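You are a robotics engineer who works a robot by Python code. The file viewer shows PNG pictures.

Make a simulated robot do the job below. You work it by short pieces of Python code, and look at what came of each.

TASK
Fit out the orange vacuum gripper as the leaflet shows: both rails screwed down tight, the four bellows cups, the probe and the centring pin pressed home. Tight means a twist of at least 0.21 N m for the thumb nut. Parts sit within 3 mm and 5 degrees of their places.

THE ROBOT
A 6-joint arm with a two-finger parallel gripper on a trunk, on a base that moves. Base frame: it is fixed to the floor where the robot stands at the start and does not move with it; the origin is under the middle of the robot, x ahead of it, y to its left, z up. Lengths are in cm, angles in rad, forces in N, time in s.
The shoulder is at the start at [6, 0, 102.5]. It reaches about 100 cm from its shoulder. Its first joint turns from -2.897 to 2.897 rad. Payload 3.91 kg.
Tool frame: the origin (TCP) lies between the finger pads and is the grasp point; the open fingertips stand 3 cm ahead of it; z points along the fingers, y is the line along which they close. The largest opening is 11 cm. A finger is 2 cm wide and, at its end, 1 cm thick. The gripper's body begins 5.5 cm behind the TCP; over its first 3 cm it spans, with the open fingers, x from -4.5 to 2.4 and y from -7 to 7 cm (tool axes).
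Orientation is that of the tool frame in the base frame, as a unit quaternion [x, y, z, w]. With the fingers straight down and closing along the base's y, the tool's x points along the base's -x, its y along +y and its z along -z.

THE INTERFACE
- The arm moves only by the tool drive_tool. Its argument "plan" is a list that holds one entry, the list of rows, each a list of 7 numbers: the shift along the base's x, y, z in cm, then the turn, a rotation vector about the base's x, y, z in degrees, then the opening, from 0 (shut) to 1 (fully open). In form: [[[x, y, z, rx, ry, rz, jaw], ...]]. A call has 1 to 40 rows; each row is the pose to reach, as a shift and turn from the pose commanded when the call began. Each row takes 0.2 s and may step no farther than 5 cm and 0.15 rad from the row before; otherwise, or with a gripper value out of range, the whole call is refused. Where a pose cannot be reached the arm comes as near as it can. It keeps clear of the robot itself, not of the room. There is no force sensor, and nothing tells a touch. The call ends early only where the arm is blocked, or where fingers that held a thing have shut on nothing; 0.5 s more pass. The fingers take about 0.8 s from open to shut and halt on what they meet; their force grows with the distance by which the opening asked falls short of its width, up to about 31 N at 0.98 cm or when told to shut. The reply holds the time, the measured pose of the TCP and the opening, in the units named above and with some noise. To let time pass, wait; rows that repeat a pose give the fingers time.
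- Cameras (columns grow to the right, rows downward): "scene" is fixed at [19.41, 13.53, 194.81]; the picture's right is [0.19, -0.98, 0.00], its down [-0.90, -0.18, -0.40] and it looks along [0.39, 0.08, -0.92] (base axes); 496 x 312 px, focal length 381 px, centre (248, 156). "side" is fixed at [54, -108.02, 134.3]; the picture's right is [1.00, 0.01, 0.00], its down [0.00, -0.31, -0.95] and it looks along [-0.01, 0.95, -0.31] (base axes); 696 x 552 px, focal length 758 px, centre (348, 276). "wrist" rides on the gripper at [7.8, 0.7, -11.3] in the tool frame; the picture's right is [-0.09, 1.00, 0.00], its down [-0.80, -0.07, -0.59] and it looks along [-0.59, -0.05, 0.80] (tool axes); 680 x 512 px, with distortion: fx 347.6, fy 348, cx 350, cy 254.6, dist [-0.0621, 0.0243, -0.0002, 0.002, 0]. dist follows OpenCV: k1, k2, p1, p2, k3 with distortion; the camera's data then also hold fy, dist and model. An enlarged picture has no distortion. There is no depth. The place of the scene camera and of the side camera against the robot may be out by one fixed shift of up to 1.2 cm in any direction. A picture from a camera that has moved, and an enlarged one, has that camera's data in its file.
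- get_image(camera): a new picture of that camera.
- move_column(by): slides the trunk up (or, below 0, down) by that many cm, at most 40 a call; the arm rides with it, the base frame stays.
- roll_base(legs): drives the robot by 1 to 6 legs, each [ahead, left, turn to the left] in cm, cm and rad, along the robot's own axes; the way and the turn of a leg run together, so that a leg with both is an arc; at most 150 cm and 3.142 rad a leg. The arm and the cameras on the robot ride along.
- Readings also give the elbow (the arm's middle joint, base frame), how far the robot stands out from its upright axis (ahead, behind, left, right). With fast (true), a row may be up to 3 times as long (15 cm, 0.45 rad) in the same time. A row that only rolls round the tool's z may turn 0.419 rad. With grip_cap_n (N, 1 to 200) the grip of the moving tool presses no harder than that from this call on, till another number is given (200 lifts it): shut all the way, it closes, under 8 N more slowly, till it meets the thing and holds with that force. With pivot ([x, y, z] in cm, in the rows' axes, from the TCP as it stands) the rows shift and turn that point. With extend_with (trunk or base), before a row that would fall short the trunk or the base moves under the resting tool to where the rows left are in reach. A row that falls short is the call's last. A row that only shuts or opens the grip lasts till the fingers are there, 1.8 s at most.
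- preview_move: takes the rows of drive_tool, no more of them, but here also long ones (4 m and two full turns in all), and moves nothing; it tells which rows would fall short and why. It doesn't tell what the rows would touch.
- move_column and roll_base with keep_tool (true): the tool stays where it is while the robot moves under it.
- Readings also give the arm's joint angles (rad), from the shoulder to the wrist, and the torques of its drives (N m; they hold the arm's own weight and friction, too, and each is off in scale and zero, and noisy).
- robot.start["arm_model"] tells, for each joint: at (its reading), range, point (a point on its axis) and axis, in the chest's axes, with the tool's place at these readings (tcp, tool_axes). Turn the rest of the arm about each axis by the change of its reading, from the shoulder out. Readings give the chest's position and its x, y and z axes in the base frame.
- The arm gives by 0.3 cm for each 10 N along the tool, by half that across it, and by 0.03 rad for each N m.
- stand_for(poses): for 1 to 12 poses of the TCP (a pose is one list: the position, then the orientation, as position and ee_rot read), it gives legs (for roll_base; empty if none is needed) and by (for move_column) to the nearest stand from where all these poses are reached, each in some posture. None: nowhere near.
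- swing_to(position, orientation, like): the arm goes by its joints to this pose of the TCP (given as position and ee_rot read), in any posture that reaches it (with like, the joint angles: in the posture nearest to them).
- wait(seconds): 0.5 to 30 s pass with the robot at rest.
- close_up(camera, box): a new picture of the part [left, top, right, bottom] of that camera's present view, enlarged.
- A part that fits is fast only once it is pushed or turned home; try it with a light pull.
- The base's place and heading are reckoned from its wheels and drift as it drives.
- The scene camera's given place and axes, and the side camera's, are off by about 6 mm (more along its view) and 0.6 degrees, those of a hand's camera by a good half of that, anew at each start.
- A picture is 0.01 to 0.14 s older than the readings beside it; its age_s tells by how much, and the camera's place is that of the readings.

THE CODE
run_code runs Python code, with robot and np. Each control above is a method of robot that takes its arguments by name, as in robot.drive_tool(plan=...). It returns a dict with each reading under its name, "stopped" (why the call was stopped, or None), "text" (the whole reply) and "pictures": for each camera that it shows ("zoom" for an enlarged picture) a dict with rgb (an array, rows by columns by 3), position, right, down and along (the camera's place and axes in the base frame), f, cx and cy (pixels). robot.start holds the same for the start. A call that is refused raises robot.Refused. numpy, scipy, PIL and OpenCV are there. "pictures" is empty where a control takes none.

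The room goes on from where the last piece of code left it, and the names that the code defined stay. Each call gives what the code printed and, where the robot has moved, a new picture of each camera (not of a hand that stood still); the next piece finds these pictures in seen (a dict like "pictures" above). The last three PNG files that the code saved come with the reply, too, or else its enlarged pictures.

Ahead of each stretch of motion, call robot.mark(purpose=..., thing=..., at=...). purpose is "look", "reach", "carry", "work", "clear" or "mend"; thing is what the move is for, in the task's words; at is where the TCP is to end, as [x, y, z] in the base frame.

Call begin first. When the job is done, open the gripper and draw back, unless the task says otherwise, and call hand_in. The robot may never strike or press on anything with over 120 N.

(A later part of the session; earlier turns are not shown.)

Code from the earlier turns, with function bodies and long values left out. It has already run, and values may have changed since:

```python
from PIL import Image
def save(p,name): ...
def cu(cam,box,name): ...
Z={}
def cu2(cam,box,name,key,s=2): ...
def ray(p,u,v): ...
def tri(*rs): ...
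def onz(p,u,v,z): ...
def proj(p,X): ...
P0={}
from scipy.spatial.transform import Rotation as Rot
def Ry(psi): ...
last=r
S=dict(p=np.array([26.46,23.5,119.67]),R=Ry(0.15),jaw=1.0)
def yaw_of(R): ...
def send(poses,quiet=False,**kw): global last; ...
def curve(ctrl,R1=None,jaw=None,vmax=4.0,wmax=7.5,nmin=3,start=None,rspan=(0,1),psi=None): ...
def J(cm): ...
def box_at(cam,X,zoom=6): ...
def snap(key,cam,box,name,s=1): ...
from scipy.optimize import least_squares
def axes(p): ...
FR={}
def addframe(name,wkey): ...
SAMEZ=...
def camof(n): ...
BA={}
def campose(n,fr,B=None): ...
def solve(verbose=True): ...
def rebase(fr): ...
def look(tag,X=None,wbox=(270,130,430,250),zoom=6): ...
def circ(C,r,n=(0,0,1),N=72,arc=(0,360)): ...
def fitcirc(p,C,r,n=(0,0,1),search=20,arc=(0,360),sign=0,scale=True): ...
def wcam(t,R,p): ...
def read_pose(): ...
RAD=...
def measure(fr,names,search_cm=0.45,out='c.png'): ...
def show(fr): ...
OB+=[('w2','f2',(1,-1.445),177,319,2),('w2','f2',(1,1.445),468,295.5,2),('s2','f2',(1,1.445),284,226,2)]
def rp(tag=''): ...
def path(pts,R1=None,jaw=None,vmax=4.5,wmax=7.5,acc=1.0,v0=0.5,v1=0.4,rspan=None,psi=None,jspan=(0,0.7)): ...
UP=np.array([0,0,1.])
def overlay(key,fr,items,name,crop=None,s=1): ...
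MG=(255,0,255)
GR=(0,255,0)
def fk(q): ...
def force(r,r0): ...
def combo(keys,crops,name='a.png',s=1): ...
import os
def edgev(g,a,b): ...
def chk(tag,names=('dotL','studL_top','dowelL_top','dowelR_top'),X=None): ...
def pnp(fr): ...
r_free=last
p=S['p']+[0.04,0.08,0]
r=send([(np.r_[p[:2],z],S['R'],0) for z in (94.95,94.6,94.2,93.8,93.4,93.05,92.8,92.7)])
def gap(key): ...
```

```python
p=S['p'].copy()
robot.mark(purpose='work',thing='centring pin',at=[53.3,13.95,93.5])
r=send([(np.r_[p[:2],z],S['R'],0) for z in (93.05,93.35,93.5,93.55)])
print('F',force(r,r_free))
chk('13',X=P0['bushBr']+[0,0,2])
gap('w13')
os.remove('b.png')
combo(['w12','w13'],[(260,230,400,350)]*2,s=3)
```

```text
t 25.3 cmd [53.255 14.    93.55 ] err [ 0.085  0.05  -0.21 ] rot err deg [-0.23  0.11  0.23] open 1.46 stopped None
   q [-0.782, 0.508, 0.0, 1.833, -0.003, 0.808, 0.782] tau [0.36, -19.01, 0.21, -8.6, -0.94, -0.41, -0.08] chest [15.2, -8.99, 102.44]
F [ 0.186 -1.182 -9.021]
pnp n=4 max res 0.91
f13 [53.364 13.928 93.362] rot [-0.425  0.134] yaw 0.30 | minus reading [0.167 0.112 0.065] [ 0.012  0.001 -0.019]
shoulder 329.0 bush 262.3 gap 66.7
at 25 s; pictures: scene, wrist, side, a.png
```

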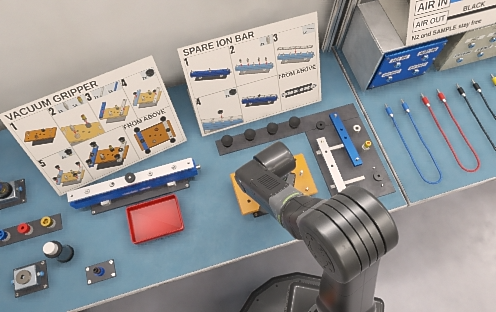

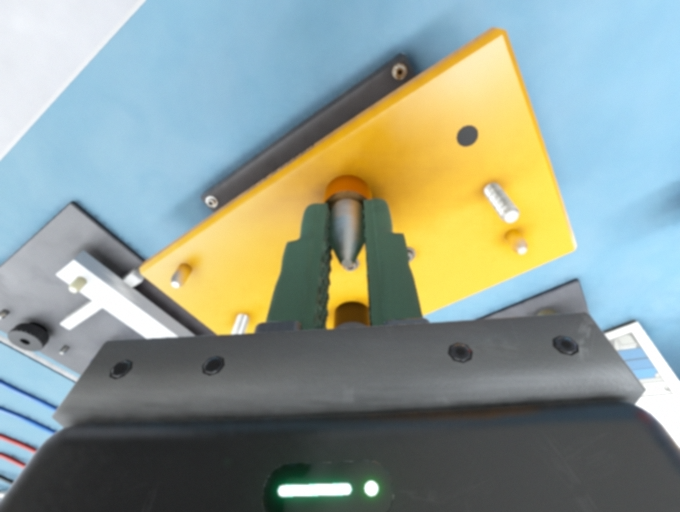

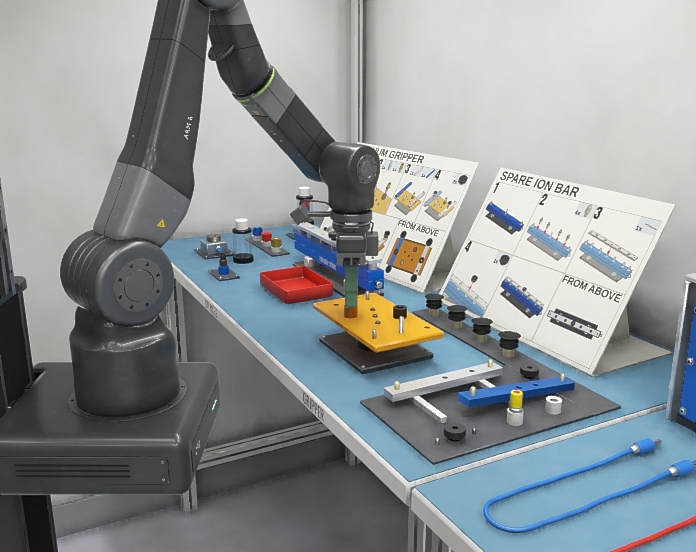

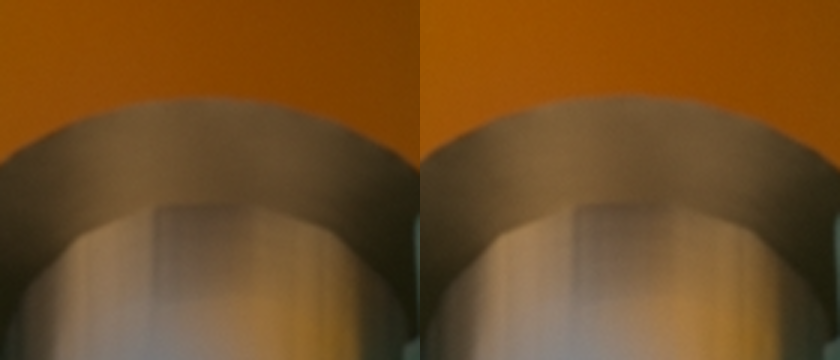

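```python
p=S['p']-0.22*UP
robot.mark(purpose='clear',thing='centring pin',at=(p+4.3*UP).tolist())
r=send([(p,S['R'],0),(p,S['R'],J(3.2))],quiet=True)
pr=BA['P']['probe']; print(pr); tgt=np.array([pr[0],pr[1],88.35])
robot.mark(purpose='reach',thing='probe',at=tgt.tolist())
r=send(path([[p+3.8*UP],[p+9*UP,tgt+13*UP,tgt+2.5*UP],[tgt]]))
chk('14',names=('probe','bC','bD','bPfar','bPnear','nutA','wC','wD','nutB'))
snap('pinseat','side',box_at('side',P0['bushBr']+[0,0,1.5],10),'a.png')
```

```text
[ 76.347 -13.005  87.123]
t 30.6 cmd [ 76.347 -13.005  88.35 ] err [ 0.103  0.175 -0.2  ] rot err deg [-0.   -0.23  0.23] open 3.16 stopped None
   q [-0.042, 0.853, 0.0, 1.367, 0.0, 0.918, 0.042] tau [0.14, -24.1, 0.21, -6.58, -0.75, -0.06, -0.03] chest [15.29, -8.93, 102.48]
pnp n=6 max res 2.91
f14 [ 76.356 -12.876  88.162] rot [ 0.011 -0.197] yaw 0.23 | minus reading [ 0.054  0.043 -0.065] [-0.019  0.003 -0.031]
at 31 s; pictures: scene, wrist, side, b.png, a.png
```

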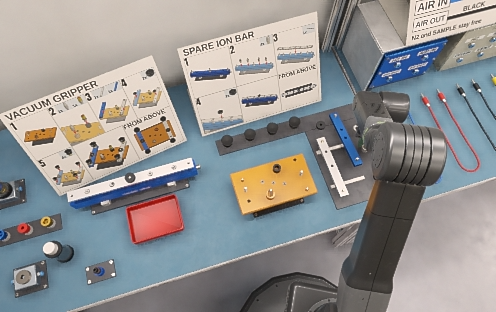

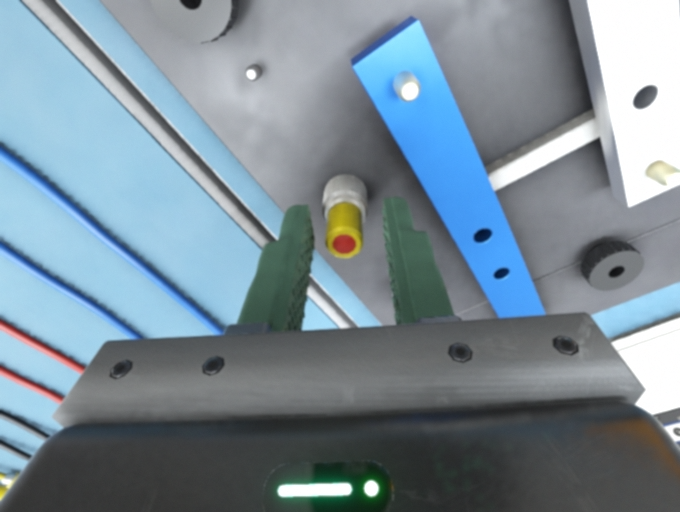

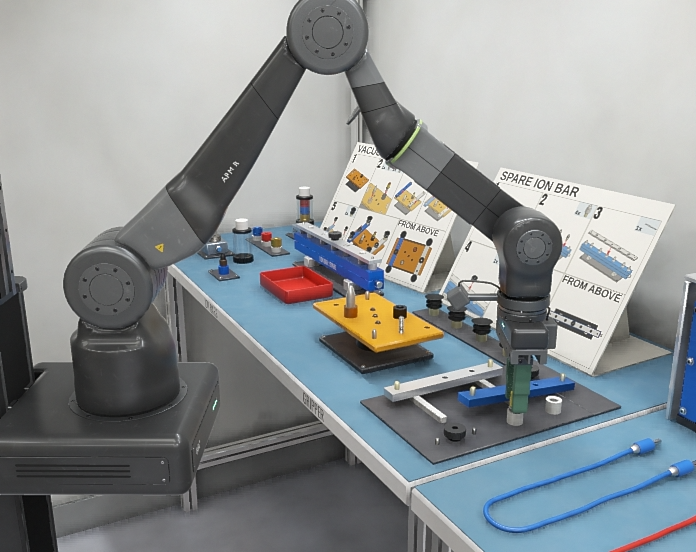

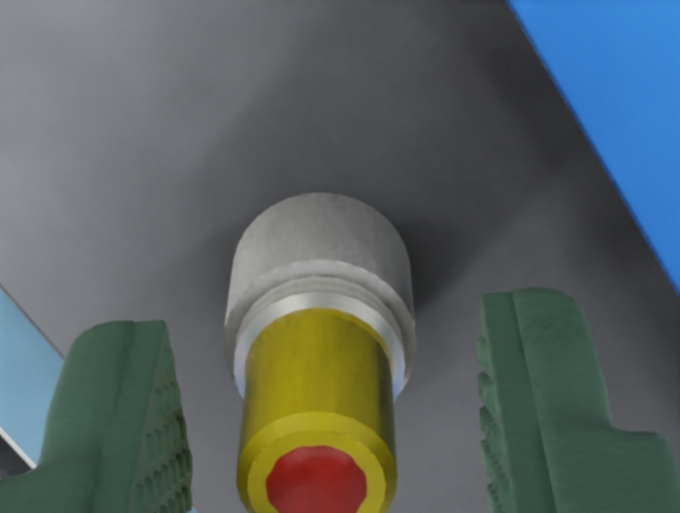

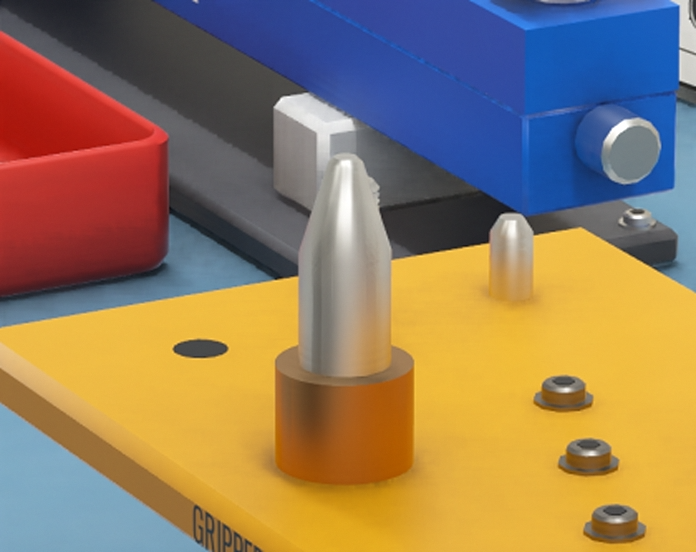

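```python
for f in ['f7','f8','f9','f10','f11','f12','f13']:
    FR.pop(f,None); OB[:]=[o for o in OB if o[1]!=f]
solve(); show('f14'); rebase('f14')
pr=BA['P']['probe']; p=np.array([pr[0],pr[1],88.3])
robot.mark(purpose='reach',thing='probe',at=p.tolist())
r=send([(p,S['R'],J(2.4)),(p,S['R'],0.0)])
chk('15',names=('probe','bC','bD','bPnear','wD','nutB'))
t,R=BA['fr']['f15']; pr_in=R.inv().apply(pr-t); pr_ax=R.inv().apply([0,0,-1]); print('probe top in tool',pr_in)
assert 1.3<r['opening']<1.7
rebase('f15')
bk=BA['P']['bushBk']; print(bk); tgt=np.array([bk[0],bk[1],96.4]); p=S['p'].copy()
robot.mark(purpose='carry',thing='probe',at=[float(bk[0]),float(bk[1]),94.1])
r=send(path([[p+2.5*UP],[p+13*UP,tgt+7*UP,tgt]])); r_free=r
chk('16',names=('dotL','studL_top','dowelL_top','dowelR_top','studR_top','dotR'),X=P0['bushBk']+[0,0,2])
t,R=BA['fr']['f16']; shank=t+R.apply(pr_in+pr_ax*4.35); print('shank',shank,'off',shank-bk)
items=[(shank,.59,GR),(np.r_[bk[:2],89.98],1.2,MG),(np.r_[bk[:2],88.2],1.2,MG)]
a=overlay('w16','f16',items,None,(220,100,440,350),2); b=overlay('s16','f16',items,None,(270,190,430,440),2)
os.remove('b.png'); Image.fromarray(np.hstack([a,b])).save('a.png')
```

```text
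cost 20.749040913872 scene [ 0.094  0.19  -0.355  0.111  0.034  0.086] side [-0.093 -0.256  0.039  0.45   0.009  0.142] shift [ 0.003 -0.118 -0.562] he [ 0.328  0.178  0.496 -0.005  0.163  0.209 -0.003  0.089]
f14 [ 76.335 -12.881  88.189] rot [-0.044 -0.191] yaw 0.21 | minus reading [ 0.032  0.038 -0.038] [-0.073  0.009 -0.046]
rebase by [-0.012  0.124 -0.161]
t 31.5 cmd [ 76.334 -13.008  88.3  ] err [ 0.196  0.118 -0.04 ] rot err deg [-0.   -0.11  0.23] open 1.44 stopped None
   q [-0.04, 0.853, 0.0, 1.365, 0.0, 0.923, 0.038] tau [0.3, -23.56, 0.21, -6.78, -0.76, 0.0, -0.05] chest [15.29, -8.93, 102.48]
pnp n=6 max res 0.51
f15 [ 76.35  -13.002  88.305] rot [ 0.017 -0.08 ] yaw 0.19 | minus reading [0.022 0.098 0.175] [-0.002 -0.004  0.001]
probe top in tool [ 0.017 -0.007  1.183]
rebase by [0.016 0.006 0.005]
[61.651 13.461 89.941]
t 35.3 cmd [61.651 13.461 96.4  ] err [ 0.119 -0.121  0.05 ] rot err deg [-0.   -0.23  0.23] open 1.44 stopped None
   q [-0.641, 0.565, 0.0, 1.607, 0.0, 0.969, 0.639] tau [0.59, -18.51, 0.14, -7.11, -0.67, -0.04, -0.1] chest [15.28, -8.91, 102.54]
pnp n=4 max res 1.27
f16 [61.724 13.37  96.455] rot [-0.062 -0.03 ] yaw 0.17 | minus reading [0.156 0.032 0.02 ] [-0.004 -0.001  0.023]
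shank [61.703 13.356 90.923] off [ 0.052 -0.105  0.981]
at 35 s; pictures: scene, wrist, side, a.png
```

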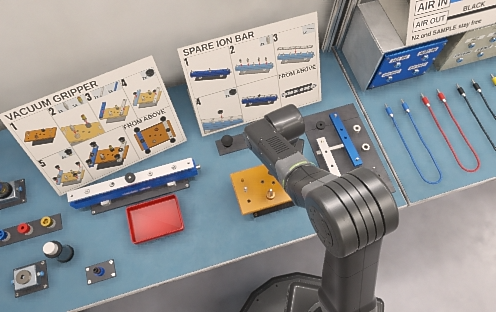

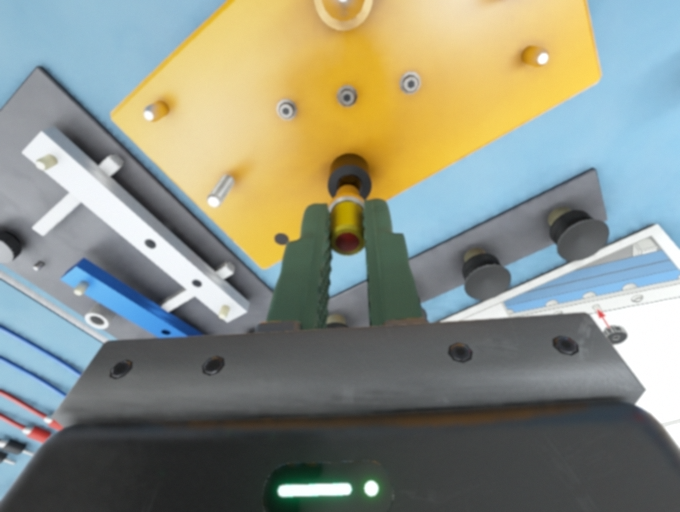

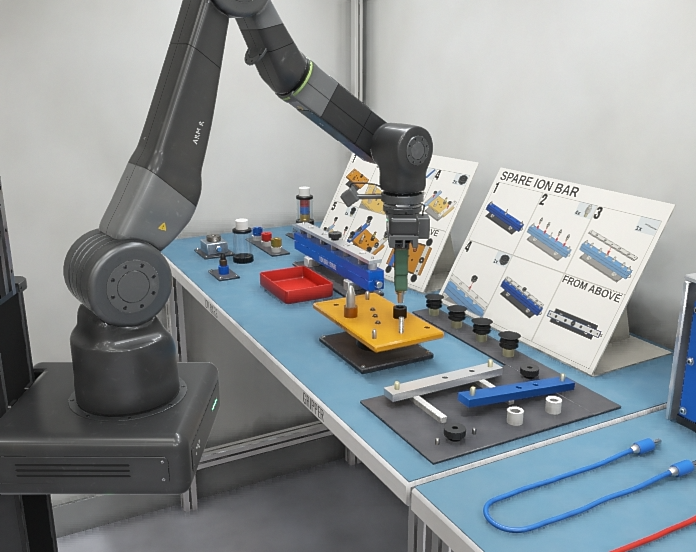

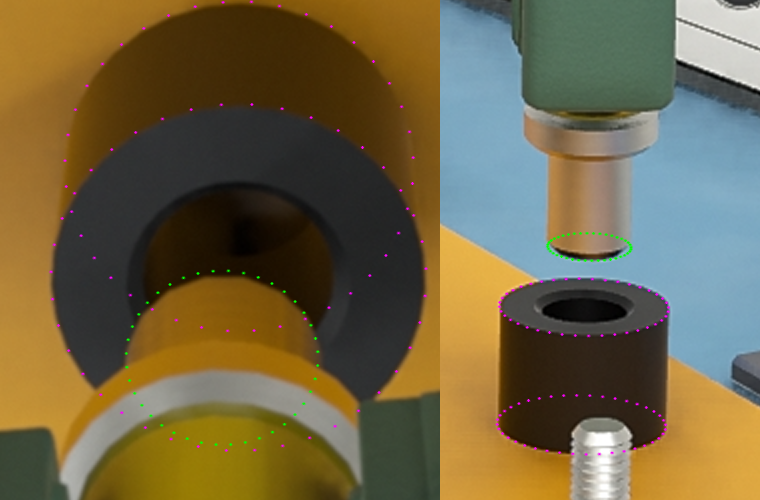

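```python
rebase('f16')
p=S['p']+[-0.05,0.11,0]
robot.mark(purpose='work',thing='probe',at=[float(p[0]),float(p[1]),94.05])
r=send([(np.r_[p[:2],z],S['R'],0) for z in (96.1,95.7,95.35,95.0,94.6,94.2,93.85,93.55,93.4)])
print('F',force(r,r_free))
PL=('dowelL_top','dowelR_top','studR_top','dotR')
chk('17',names=PL,X=P0['bushBk']+[0,0,2])
os.remove('b.png')
combo(['w15','w17','s17'],[(220,170,440,370),(220,170,440,370),(290,250,410,450)],s=2)
```

```text
rebase by [ 0.073 -0.091  0.055]
t 37.3 cmd [61.674 13.48  93.4  ] err [0.026 0.    0.58 ] rot err deg [-0.11 -0.11  0.23] open 1.44 stopped None
   q [-0.642, 0.609, 0.0, 1.625, -0.002, 0.906, 0.641] tau [1.3, -13.86, 0.13, -4.44, -0.46, -0.55, -0.07] chest [15.15, -8.9, 102.59]
F [-2.377  0.636 11.734]
pnp n=4 max res 1.24
f17 [61.682 13.457 93.978] rot [-0.053 -0.035] yaw 0.28 | minus reading [ 0.151 -0.031 -0.067] [-0.002  0.002 -0.001]
at 37 s; pictures: scene, wrist, side, a.png
```

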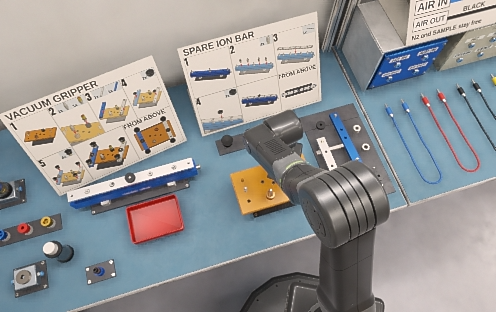

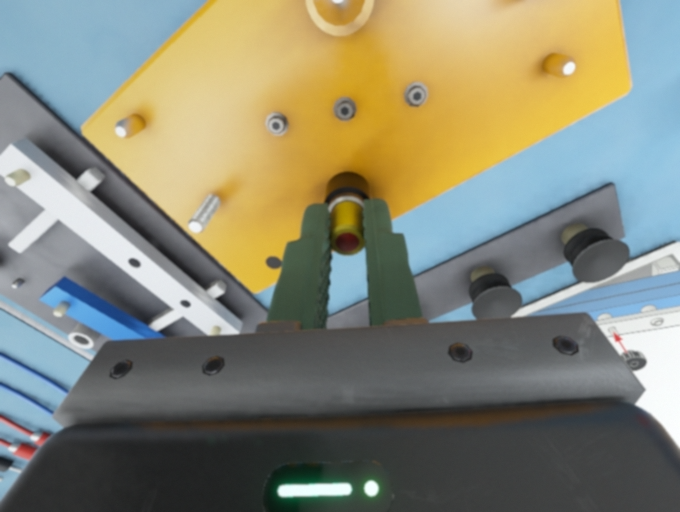

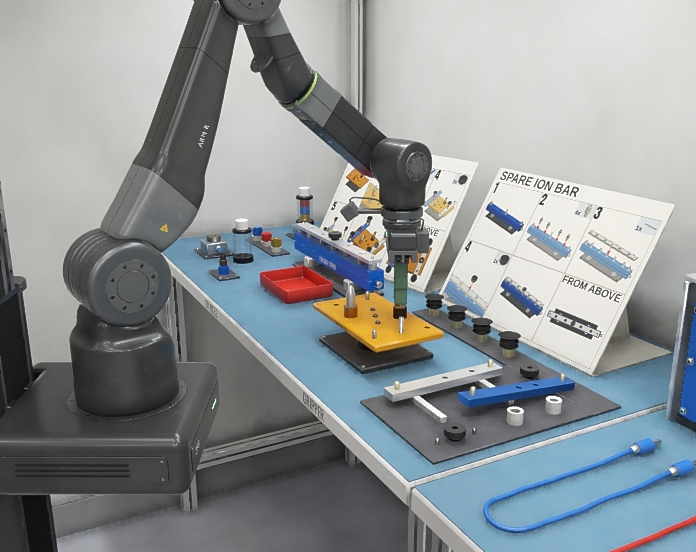

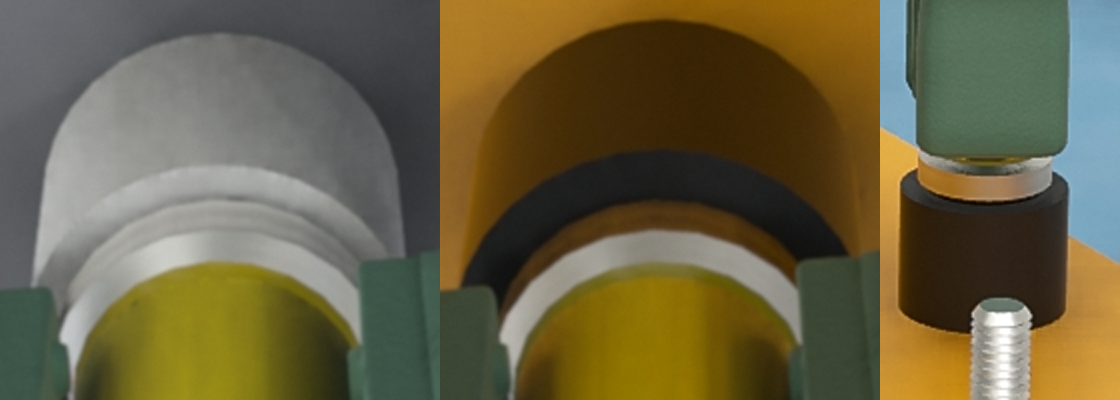

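```python
p=S['p'].copy()
robot.mark(purpose='work',thing='probe',at=[float(p[0]),float(p[1]),94.0])
r=send([(np.r_[p[:2],z],S['R'],0) for z in (93.25,93.2,93.55,93.85,94.0,94.05)])
print('F',force(r,r_free))
chk('18',names=PL,X=P0['bushBk']+[0,0,2])
os.remove('b.png')
combo(['w17','w18','s18'],[(220,170,440,370),(220,170,440,370),(290,250,410,450)],s=2)
```

```text
t 38.6 cmd [61.674 13.48  94.05 ] err [ 0.026 -0.01  -0.07 ] rot err deg [0.   0.11 0.23] open 1.44 stopped None
   q [-0.642, 0.606, 0.0, 1.628, 0.002, 0.908, 0.639] tau [1.46, -21.28, 0.07, -8.99, -1.31, -0.2, -0.09] chest [15.25, -8.79, 102.52]
F [-1.802  1.084 -5.931]
pnp n=4 max res 1.20
f18 [61.69  13.453 93.975] rot [-0.004  0.073] yaw 0.26 | minus reading [ 0.151 -0.032 -0.075] [-0.001 -0.    -0.003]
at 39 s; pictures: scene, wrist, side, a.png
```

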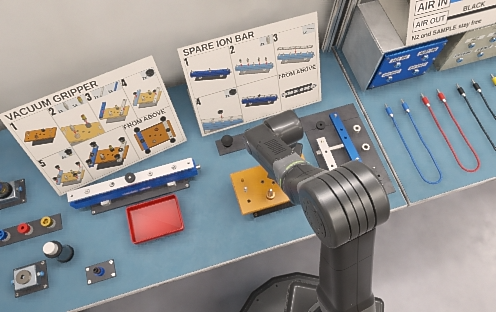

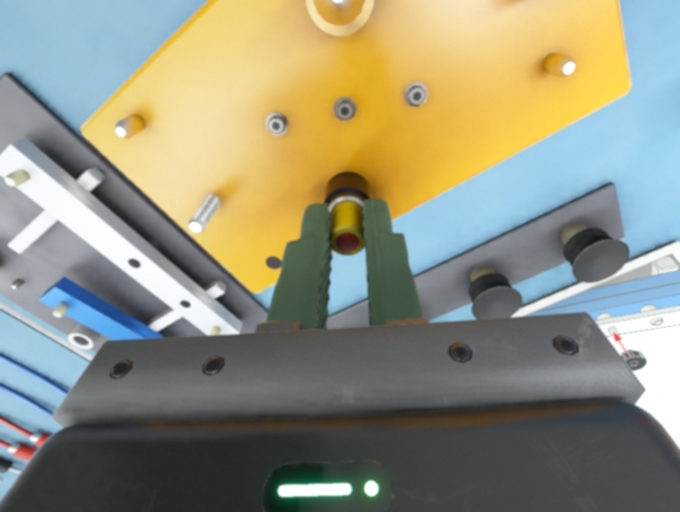

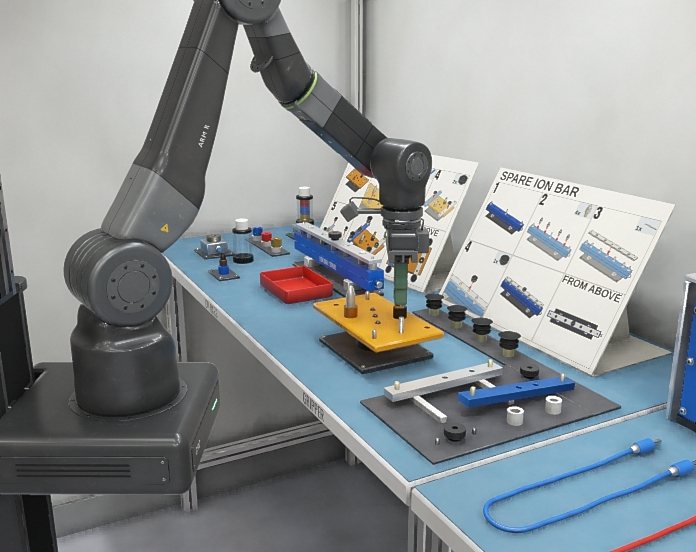

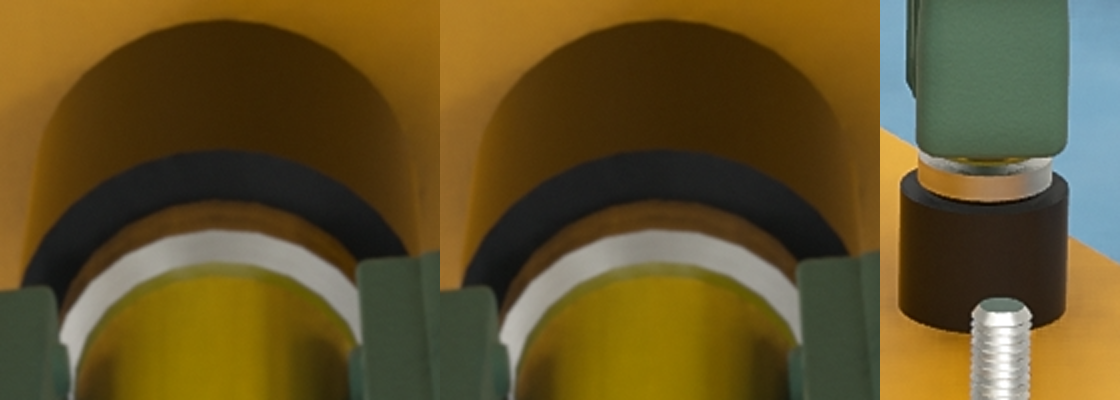

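```python
for f in ['f5','f6','f18']:
    FR.pop(f,None); OB[:]=[o for o in OB if o[1]!=f]
solve()
P=BA['P']
def T2(a,b): return tri(ray(campose(a[0],None),*a[1:]),ray(campose(b[0],None),*b[1:]))
c1=T2(('sc_w',392,512),('sd_w',67,229))[0]; c2=T2(('sc_w',483,483),('sd_w',110,262.5))[0]; c3=T2(('sc_b',213,351),('sd_w',636.5,133))[0]
print(c1,c2,c3,'width',np.linalg.norm(c1-c2),'len',np.linalg.norm(c3-c2))
o,d=ray(campose('sd_w',None),109.5,297); print('bottom',o+d*(c2[1]-o[1])/d[1])
def ang(a,b): d=P[b]-P[a]; return np.degrees(np.arctan2(d[1],d[0])),np.linalg.norm(d),np.degrees(np.arcsin(d[2]/np.linalg.norm(d)))
for a,b in [('wPnear','wPfar'),('wC','wD'),('bPnear','bPfar'),('bC','bD'),('dowelR_top','studR_top'),('studL_top','dowelL_top'),('studR_top','studL_top'),('cup3','cup0')]: print(a,b,np.array(ang(a,b)))
for k in ['wC','bC','studR_top','studL_top','dotR']: print(k,P[k])
print((P['wPnear']+P['wPfar'])/2)
def preview(poses):
    rows=[[float(x) for x in (*(np.array(p)-S['p']),*(R*S['R'].inv()).as_rotvec(degrees=True),j)] for p,R,j in poses]
    print(len(rows),robot.preview_move(plan=[rows])['text'])
psiW=ang('wPnear','wPfar')[0]-180-0.25
p=S['p'].copy(); tgt=np.r_[P['wC'][:2],P['wC'][2]+3+1.5]
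rows=path([[p+2.5*UP],[p+8*UP,tgt+13*UP,tgt]],Ry(psiW),J(4.2),psi=(0,psiW),rspan=(2.0,0.5),wmax=8.3)
preview(rows)
```

```text
cost 23.1145667970334 scene [ 0.008  0.26  -0.225  0.131  0.06   0.138] side [-0.03  -0.398 -0.021  0.462  0.028  0.19 ] shift [-0.04  -0.245 -0.438] he [ 0.338  0.162  0.476 -0.035  0.167  0.142 -0.003  0.092]
[58.176 -6.708 84.596] [59.426 -9.062 84.644] [76.987  0.414 84.68 ] width 2.665760220932175 len 19.954800637520755
bottom [59.413 -9.062 83.488]
wPnear wPfar [28.258 17.044 -0.002]
wC wD [28.329  5.004 -0.006]
bPnear bPfar [28.295 17.033 -5.104]
bC bD [28.315  3.208 -5.098]
dowelR_top studR_top [28.249  5.148 13.535]
studL_top dowelL_top [ 28.43    3.423 -20.553]
studR_top studL_top [118.247  17.017  -0.006]
cup3 cup0 [118.297  22.557   0.002]
wC [67.595 -3.177 84.676]
bC [78.129 -6.326 84.565]
studR_top [61.386  6.211 90.906]
studL_top [53.332 21.202 90.905]
dotR [65.803  8.585 88.201]
[67.585 -3.148 85.772]
24 every row is in reach
at 39 s; pictures: scene, wrist, side
```

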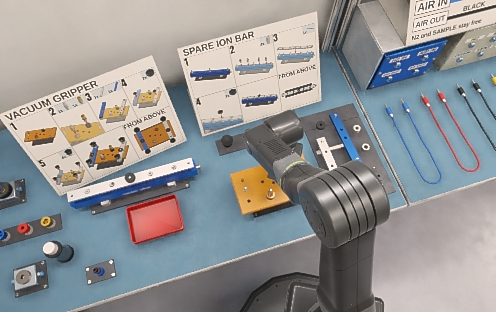

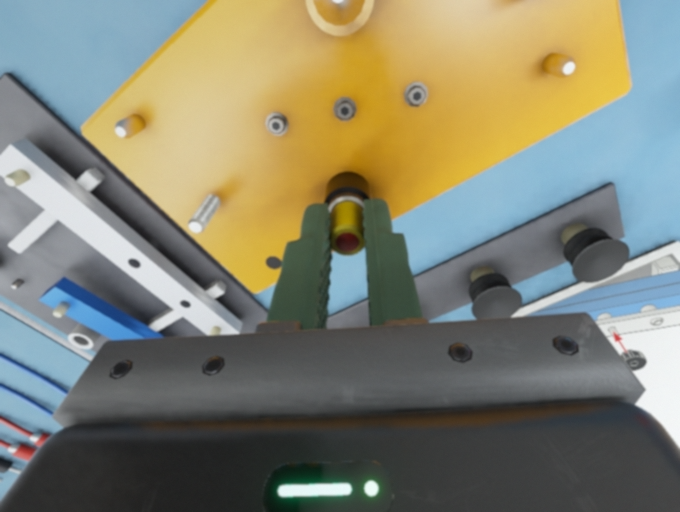

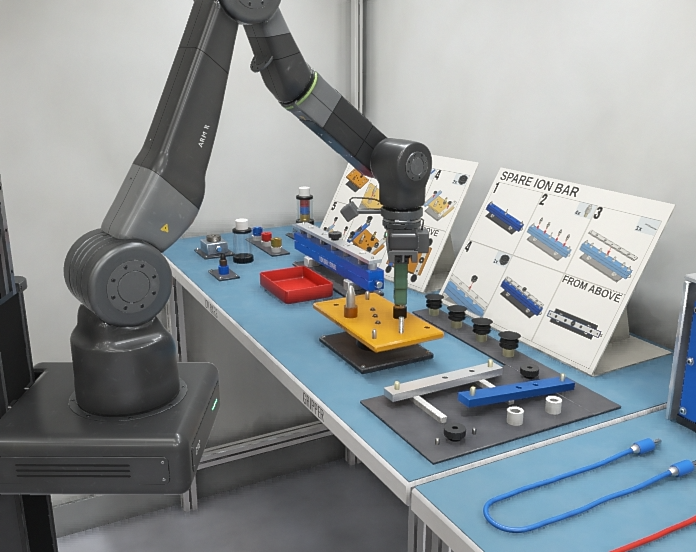

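```python
p=S['p']-0.15*UP
robot.mark(purpose='clear',thing='probe',at=(p+2.5*UP).tolist())
r=send([(p,S['R'],0),(p,S['R'],J(3.2))],quiet=True)
tgt=np.r_[P['wC'][:2],86.85]
robot.mark(purpose='reach',thing='white rail',at=tgt.tolist())
r=send(path([[p+2.5*UP],[p+8*UP,tgt+15*UP,tgt+2*UP],[tgt]],Ry(psiW),J(4.8),psi=(0,psiW),rspan=(2.0,2.5),wmax=8.3))
measure('f19',['wC','wD','wPfar','wPnear','bC','bD','bPnear','nutA','dotR','studR_top','dowelR_top'],search_cm=0.9)
snap('s19','side',box_at('side',P0['wC']+[0,0,1],6),'a.png')
```

```text
t 44.9 cmd [67.595 -3.177 86.85 ] err [0.155 0.097 0.14 ] rot err deg [0.17 0.28 0.12] open 4.85 stopped None
   q [-0.258, 0.749, 0.0, 1.648, 0.005, 0.75, 2.908] tau [0.18, -20.79, 0.22, -5.69, -0.61, -0.08, -0.05] chest [15.38, -8.83, 102.45]
wC px [350.954 250.793] d [  7.576 -10.318] r 0.479 e 0.46
wD px [353.484 243.736] d [  9.528 -19.385] r 0.467 e 0.64
wPfar out of view
wPnear out of view
bC out of view
bD out of view
bPnear px [356.193 249.062] d [18.889 -9.997] r 0.287 e 0.02
nutA px [354.379 253.73 ] d [17.692 -0.904] r 0.431 e 0.27
dotR out of view
studR_top out of view
dowelR_top out of view
at 45 s; pictures: scene, wrist, side, c.png, a.png
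```

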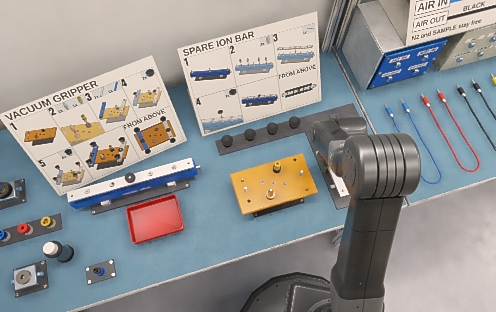

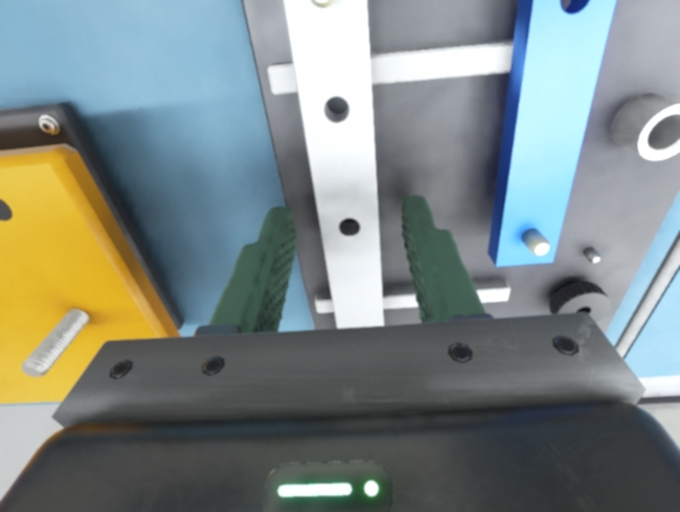

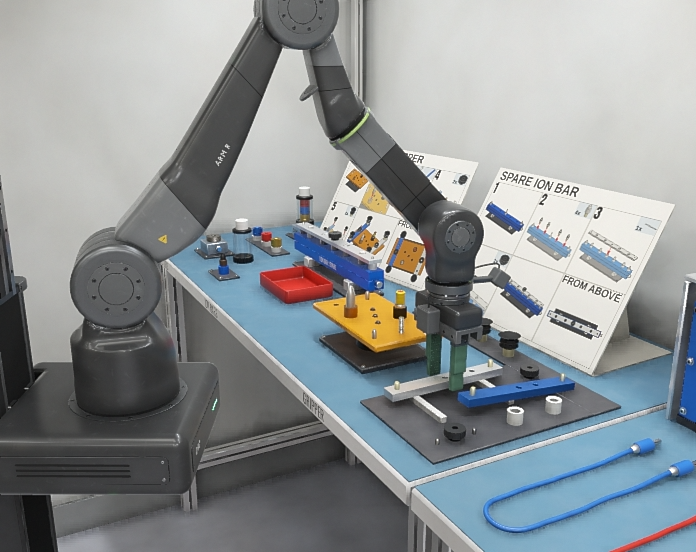

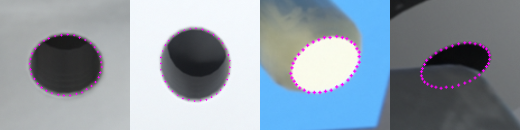

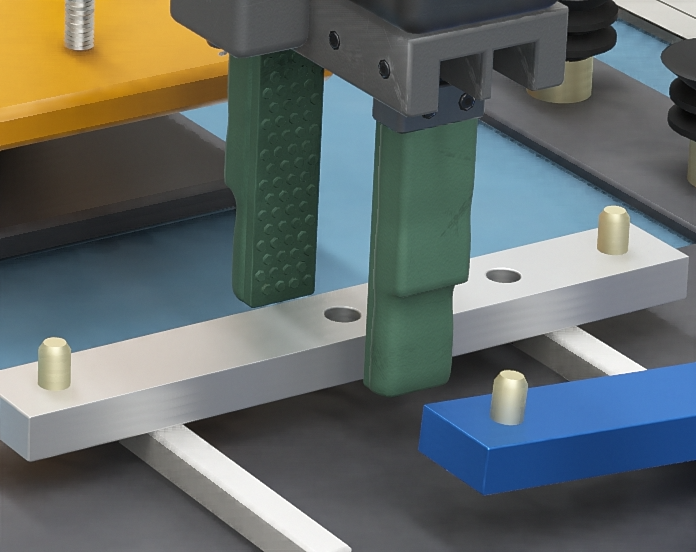

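```python
def pnp(fr,sig=0.25):
    ob=[o for o in OB if o[1]==fr and isinstance(o[2],str)]
    def res(x):
        BA['fr'][fr]=(FR[fr][0]+x[:3],Rot.from_rotvec(x[3:],degrees=True)*FR[fr][1])
        return np.concatenate([(proj(campose(n,fr),BA['P'][pt])-[u,v])/s for n,_,pt,u,v,s in ob]+[x[:3]/sig,x[3:]/.08])
    s=least_squares(res,np.zeros(6),loss='soft_l1'); e=res(s.x)[:-6]
    print('pnp',[(o[2],round(float(np.abs(x).max()),1)) for o,x in zip(ob,e.reshape(-1,2))])
pnp('f19'); show('f19')
t,R=BA['fr']['f19']
print('finger corner in side',proj(campose('s19','f19'),t+R.apply([-.97,-2.51,3])),proj(campose('s19','f19'),t+R.apply([-.97,2.51,3])))
OB+=[('s19',None,'wC',342.5,314.5,1.2),('s19',None,'wD',503.5,276,1.2),('s19',None,'wPnear',55,341.5,1.2),('s19',None,'wPfar',615.5,209.5,1.2),('s19',None,'bPnear',510.5,374.5,1.2)]
solve(); show('f19'); P=BA['P']
t,R=BA['fr']['f19']
for k in ['wC','wD','wPnear','wPfar']: print(k,R.inv().apply(P[k]-t))
```

```text
pnp [('wC', 0.3), ('wD', 0.4), ('bPnear', 0.7), ('nutA', 1.5)]
f19 [67.507 -3.128 86.93 ] rot [0.135 0.338] yaw -151.83 | minus reading [-0.206  0.003 -0.101] [ 0.074 -0.014 -0.   ]
finger corner in side [249.784 309.398] [361.831 386.545]
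cost 26.350843642875013 scene [ 0.017  0.344 -0.276  0.034  0.081  0.136] side [ 0.013 -0.432  0.029  0.429  0.067  0.22 ] shift [ 0.053 -0.157 -0.439] he [ 0.293  0.17   0.497  0.003  0.214  0.145 -0.021  0.087]
  big ('sc_b', None, 'wPfar', 196, 391, 1.2) [ 0.167 -1.69 ]
f19 [67.596 -3.113 86.971] rot [0.111 0.34 ] yaw -151.84 | minus reading [-0.118  0.018 -0.06 ] [ 0.05  -0.012 -0.015]
wC [0.018 0.091 2.309]
wD [5.023 0.083 2.289]
wPnear [-8.496  0.079  1.235]
wPfar [8.535 0.055 1.162]
at 45 s; pictures: none, as the robot has not moved
```

```python
rebase('f19')
p=S['p']+R.apply([0,0.09,0.25])
robot.mark(purpose='reach',thing='white rail',at=p.tolist())
r=send([(p,S['R'],J(3.4)),(p,S['R'],0.0)])
chk('20',names=('wC','wD','bPnear'))
t,R=BA['fr']['f20']
W_in={k:R.inv().apply(P[k]-t) for k in ['wC','wD','wPnear','wPfar']}; print(W_in)
os.remove('b.png'); os.remove('a.png')
# plan the carry and test clearance
OBS=[(P['bushBr'],1.2,93.8),(P['bushBk'],1.2,92.9),(P['studR_top'],.4,90.91),(P['studL_top'],.4,90.91),(P['dowelR_top'],.4,89.71),(P['dowelL_top'],.4,89.71),(P['bPnear'],.5,86.5)]+[(P['cup%d'%i],1.8,86.2) for i in range(4)]
PC=(P['studR_top']+P['studL_top'])/2; U=np.array([np.cos(np.radians(28.26)),np.sin(np.radians(28.26)),0]); V=np.cross(UP,U)
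def clearance(rows,pts):
    out=[]
    for p,Rr,j in rows:
        X=p+Rr.apply(pts); m=99
        for C,rad,top in OBS:
            dr=np.maximum(np.linalg.norm(X[:,:2]-C[:2],axis=1)-rad,0); dz=np.maximum(X[:,2]-top,0); m=min(m,np.hypot(dr,dz).min())
        du=np.maximum(abs((X-PC)@U)-6.5,0); dv=np.maximum(abs((X-PC)@V)-11.2,0); dz=np.maximum(X[:,2]-88.2,0); m=min(m,np.sqrt(du**2+dv**2+dz**2).min())
        out.append(round(float(m),1))
    return out
railpts=np.array([[x,y,3.25] for x in np.linspace(-10,10,41) for y in(-1.3,0,1.3)])
p=S['p'].copy(); tgt=np.r_[P['studR_top'][:2],90.91+3.25+0.6]
rows=path([[p+1.5*UP],[p+15*UP,tgt+7*UP,tgt]],Ry(28.1),psi=(psiW,28.1),rspan=(3.0,1.0),wmax=8.3)
print(clearance(rows,railpts)); print(len(rows))
```

```text
rebase by [0.    0.065 0.121]
t 45.8 cmd [67.637 -3.191 86.72 ] err [ 0.073 -0.089 -0.03 ] rot err deg [0.19 0.17 0.12] open 2.57 stopped None
   q [-0.257, 0.752, 0.0, 1.653, 0.005, 0.737, 2.904] tau [0.68, -20.84, 0.16, -5.51, -0.62, -0.13, -0.1] chest [15.37, -8.83, 102.45]
pnp [('wC', 1.2), ('wD', 1.0), ('bPnear', 0.6)]
f20 [67.569 -3.224 86.753] rot [0.177 0.054] yaw -151.88 | minus reading [-0.018  0.064  0.125] [-0.001 -0.007  0.029]
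{'wC': array([0.083, 0.002, 2.092]), 'wD': array([ 5.088, -0.009,  2.096]), 'wPnear': array([-8.426, -0.003,  0.976]), 'wPfar': array([ 8.605, -0.038,  0.987])}
[6.0, 6.0, 6.0, 6.0, 6.1, 6.2, 5.9, 4.9, 3.9, 3.2, 3.2, 3.8, 4.4, 3.8, 3.4, 3.5, 3.6, 3.8, 4.5, 5.0, 5.2, 5.2, 5.2, 5.0, 4.8, 4.4, 3.9, 3.3, 2.6, 1.9, 1.2, 0.6]
32
at 46 s; pictures: scene, wrist, side, 232_zoom.png, 233_zoom.png, 234_zoom.png
```

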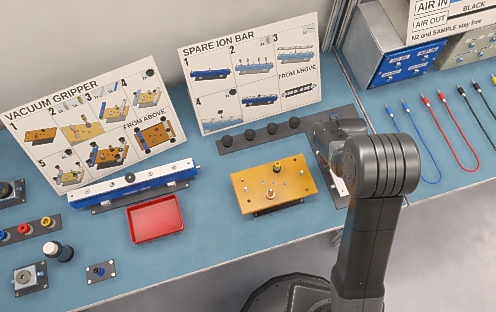

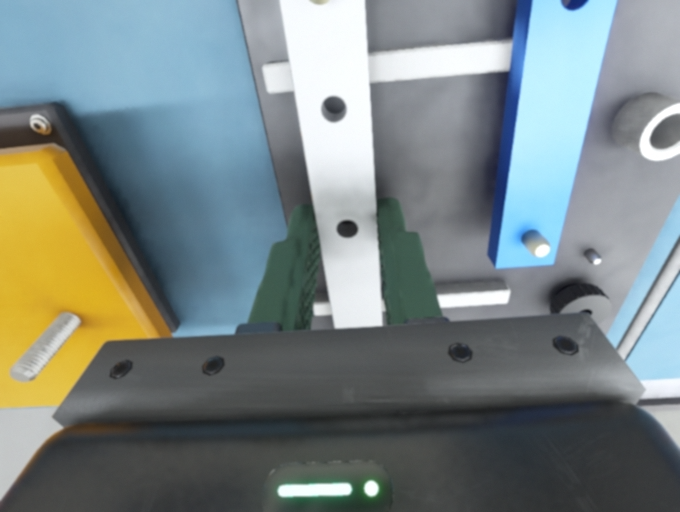

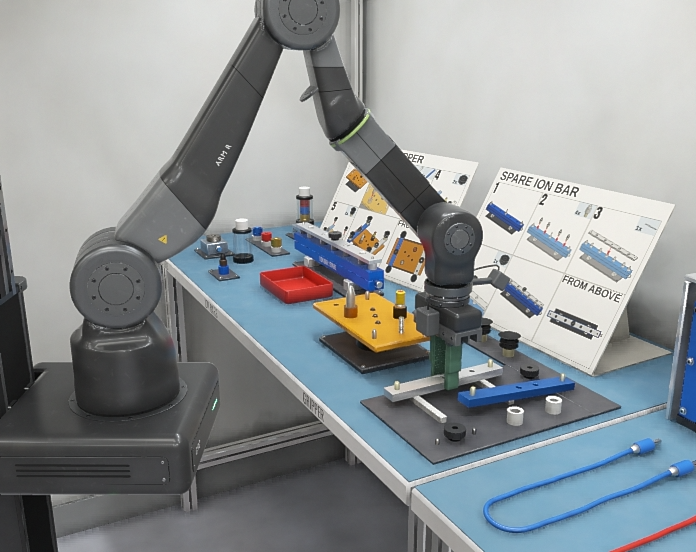

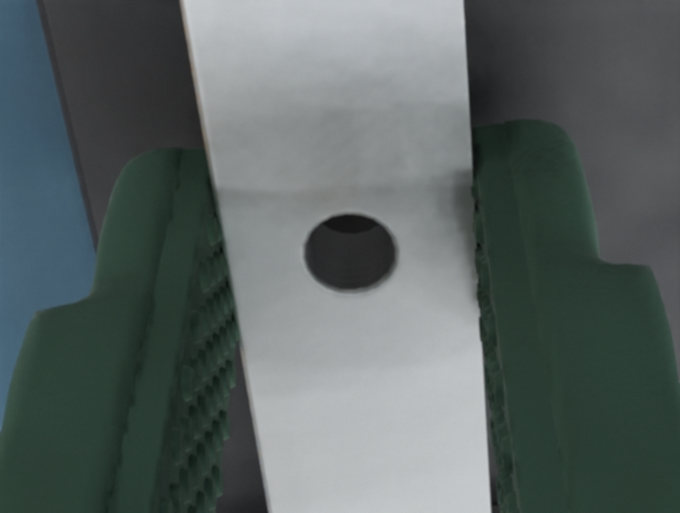

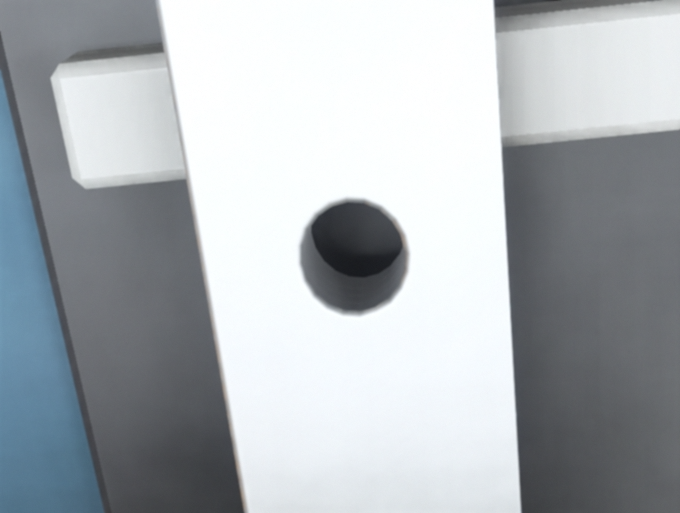

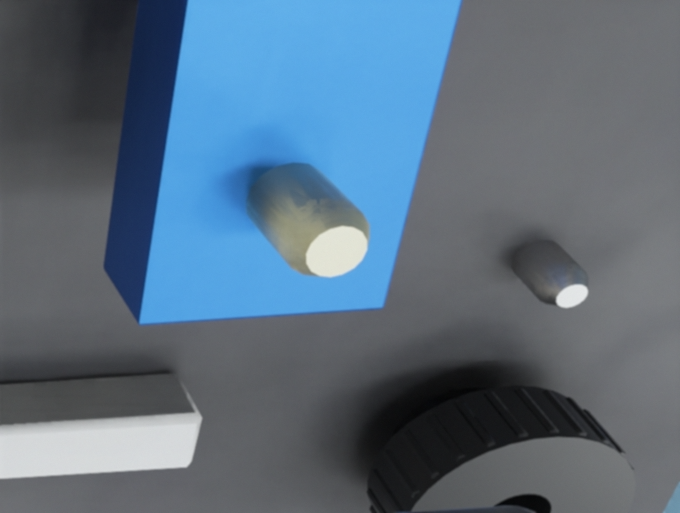

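```python
for k,a,b in [('scr1',(371.5,326),(324.5,183)),('scr2',(473,334),(336.5,214)),('scr3',(574.5,341.5),(349,245.5))]:
    P0[k]=T2(('sc_plate',*a),('sd_plate',*b))[0]; BA['P'][k]=P0[k]; RAD[k]=.19
    OB+=[('sc_plate',None,k,*a,1.2),('sd_plate',None,k,*b,1.2)]
SAMEZ.append(['scr1','scr2','scr3'])
for k,b,z,rr in [('pinS','bushBr',93.77,.235),('probeS','bushBk',92.86,.5)]:
    P0[k]=np.r_[P[b][:2],z]; BA['P'][k]=P0[k]; RAD[k]=rr
robot.mark(purpose='carry',thing='white rail',at=[float(tgt[0]),float(tgt[1]),91.5])
r=send(rows); r_free=r
measure('f21',['scr1','scr2','scr3','probeS','pinS','dotL','studL_top','dowelL_top','bPnear','nutA'],search_cm=0.5)
pnp('f21'); show('f21')
snap('s21','side',box_at('side',P0['studR_top']+[0,0,0.5],6),'a.png')
snap('w21','wrist',[240,80,450,270],'b.png')
```

```text
t 52.6 cmd [61.429  6.208 94.76 ] err [ 0.001 -0.158  0.01 ] rot err deg [-0.11  0.44  0.14] open 2.57 stopped None
   q [-0.504, 0.539, 0.0, 1.721, 0.002, 0.885, 0.016] tau [0.03, -17.15, 0.12, -6.89, -0.77, -0.06, -0.04] chest [15.34, -8.8, 102.45]
scr1 px [328.022 259.865] d [-7.535  0.256] r 0.187 e 0.46
scr2 px [330.036 263.996] d [-6.93   0.983] r 0.185 e 0.47
scr3 px [329.104 263.425] d [-7.537  0.276] r 0.184 e 0.47
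probeS px [325.356 249.563] d [-11.808  -4.679] r 0.490 e 0.26
pinS px [534.97  260.969] d [-21.242   3.404] r 0.200 e 0.22
dotL out of view
studL_top out of view
dowelL_top px [601.127 258.081] d [-8.349 -1.497] r 0.223 e 0.07
bPnear px [244.345 256.59 ] d [-3.353 -2.74 ] r 0.284 e 0.24
nutA out of view
pnp [('scr1', 1.1), ('scr2', 1.3), ('scr3', 0.6), ('probeS', 2.0), ('pinS', 3.2), ('dowelL_top', 1.6), ('bPnear', 0.9)]
f21 [61.261  6.068 94.683] rot [-0.078  0.204] yaw 28.16 | minus reading [-0.057  0.074  0.06 ] [-0.016 -0.063  0.042]
at 53 s; pictures: scene, wrist, side, c.png, a.png, b.png
```

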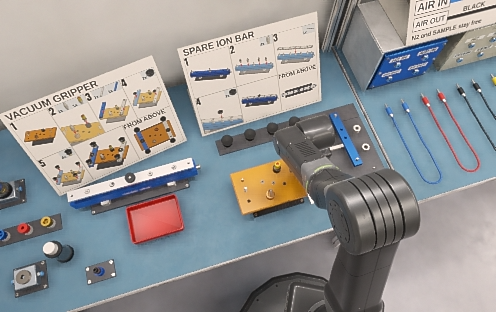

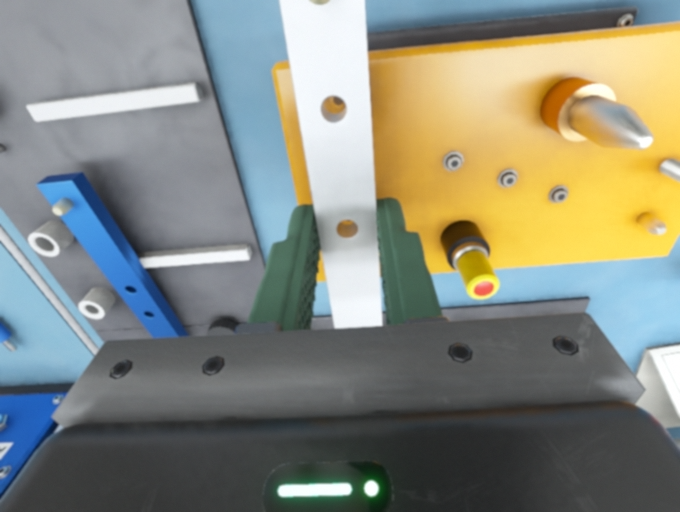

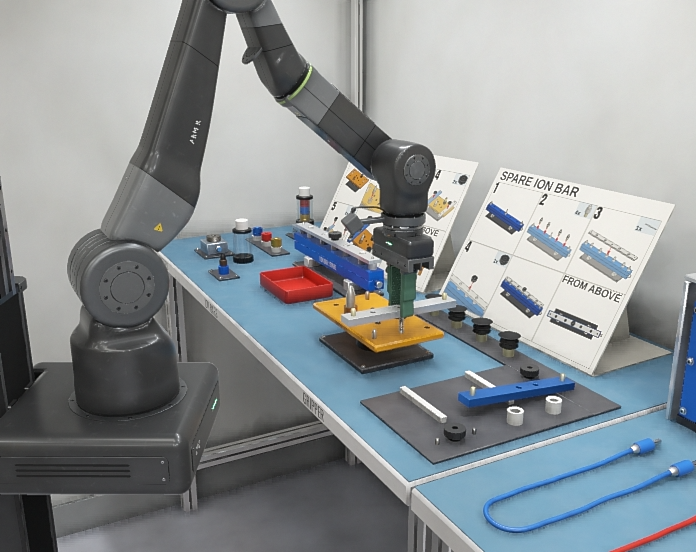

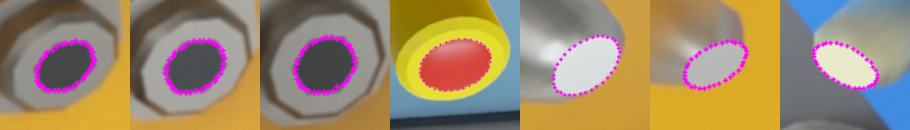

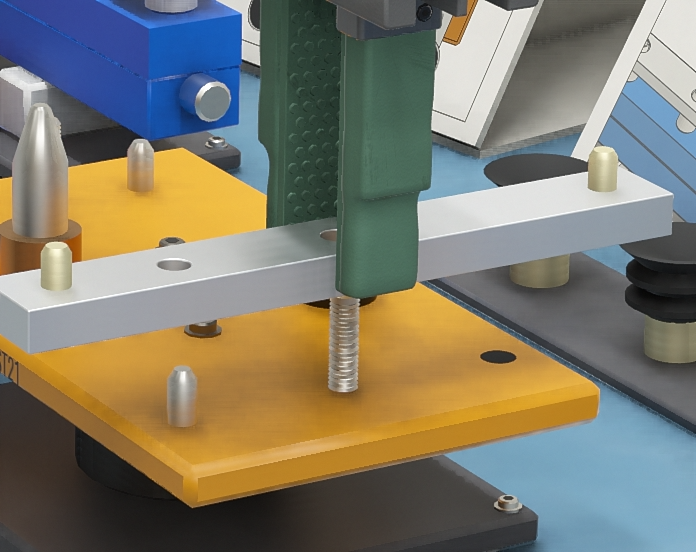

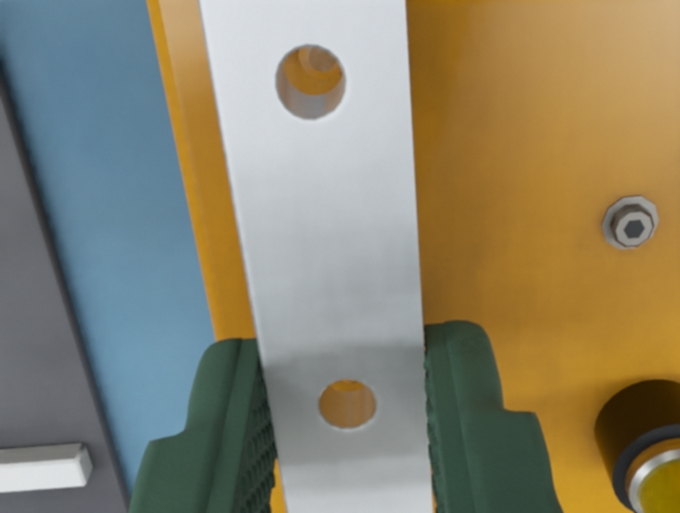

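```python
OB+=[('s21',None,'pinS',40,105.5,1.5),('pinseat',None,'pinS',346,157,2.5),('w21','f21','dowelR_top',322,57,1.5)]
solve(); show('f21'); P=BA['P']
t,R=BA['fr']['f20']; W_in={k:R.inv().apply(P[k]-t) for k in ['wC','wD','wPnear','wPfar']}
t,R=BA['fr']['f21']; q=campose('s21',None)
for k,uv in [('wD',(174,264.5)),('wPfar',(56.5,245)),('wPnear',(603,149.5))]:
    X=t+R.apply(W_in[k]); print(k,X,'side residual px',np.array(uv)-proj(q,X))
print('C off',t+R.apply(W_in['wC']+[0,0,1.2])-P['studR_top'],'D off',t+R.apply(W_in['wD']+[0,0,1.2])-P['dowelR_top'])
print(proj(q,P['dowelR_top']),proj(q,P['studR_top']-UP))
```

```text
cost 29.06843091864086 scene [ 0.018  0.286 -0.268  0.078  0.071  0.142] side [ 0.008 -0.4    0.006  0.447  0.061  0.21 ] shift [ 0.046 -0.202 -0.467] he [ 0.296  0.173  0.501  0.017  0.185  0.139 -0.024  0.087]
  big ('sc_b', None, 'wPfar', 196, 391, 1.2) [ 0.173 -1.678]
f21 [61.294  6.057 94.642] rot [-0.06   0.257] yaw 28.15 | minus reading [-0.024  0.063  0.019] [ 0.003 -0.01   0.036]
wD [56.792  3.643 92.597] side residual px [-0.248 -2.297]
wPfar [53.709  1.96  93.719] side residual px [-0.106 -3.192]
wPnear [68.714 10.017 93.657] side residual px [-0.492 -2.139]
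C off [-0.238 -0.172  0.492] D off [-0.244 -0.17   1.714]
[182.157 368.057] [343.814 329.09 ]
at 53 s; pictures: none, as the robot has not moved
```

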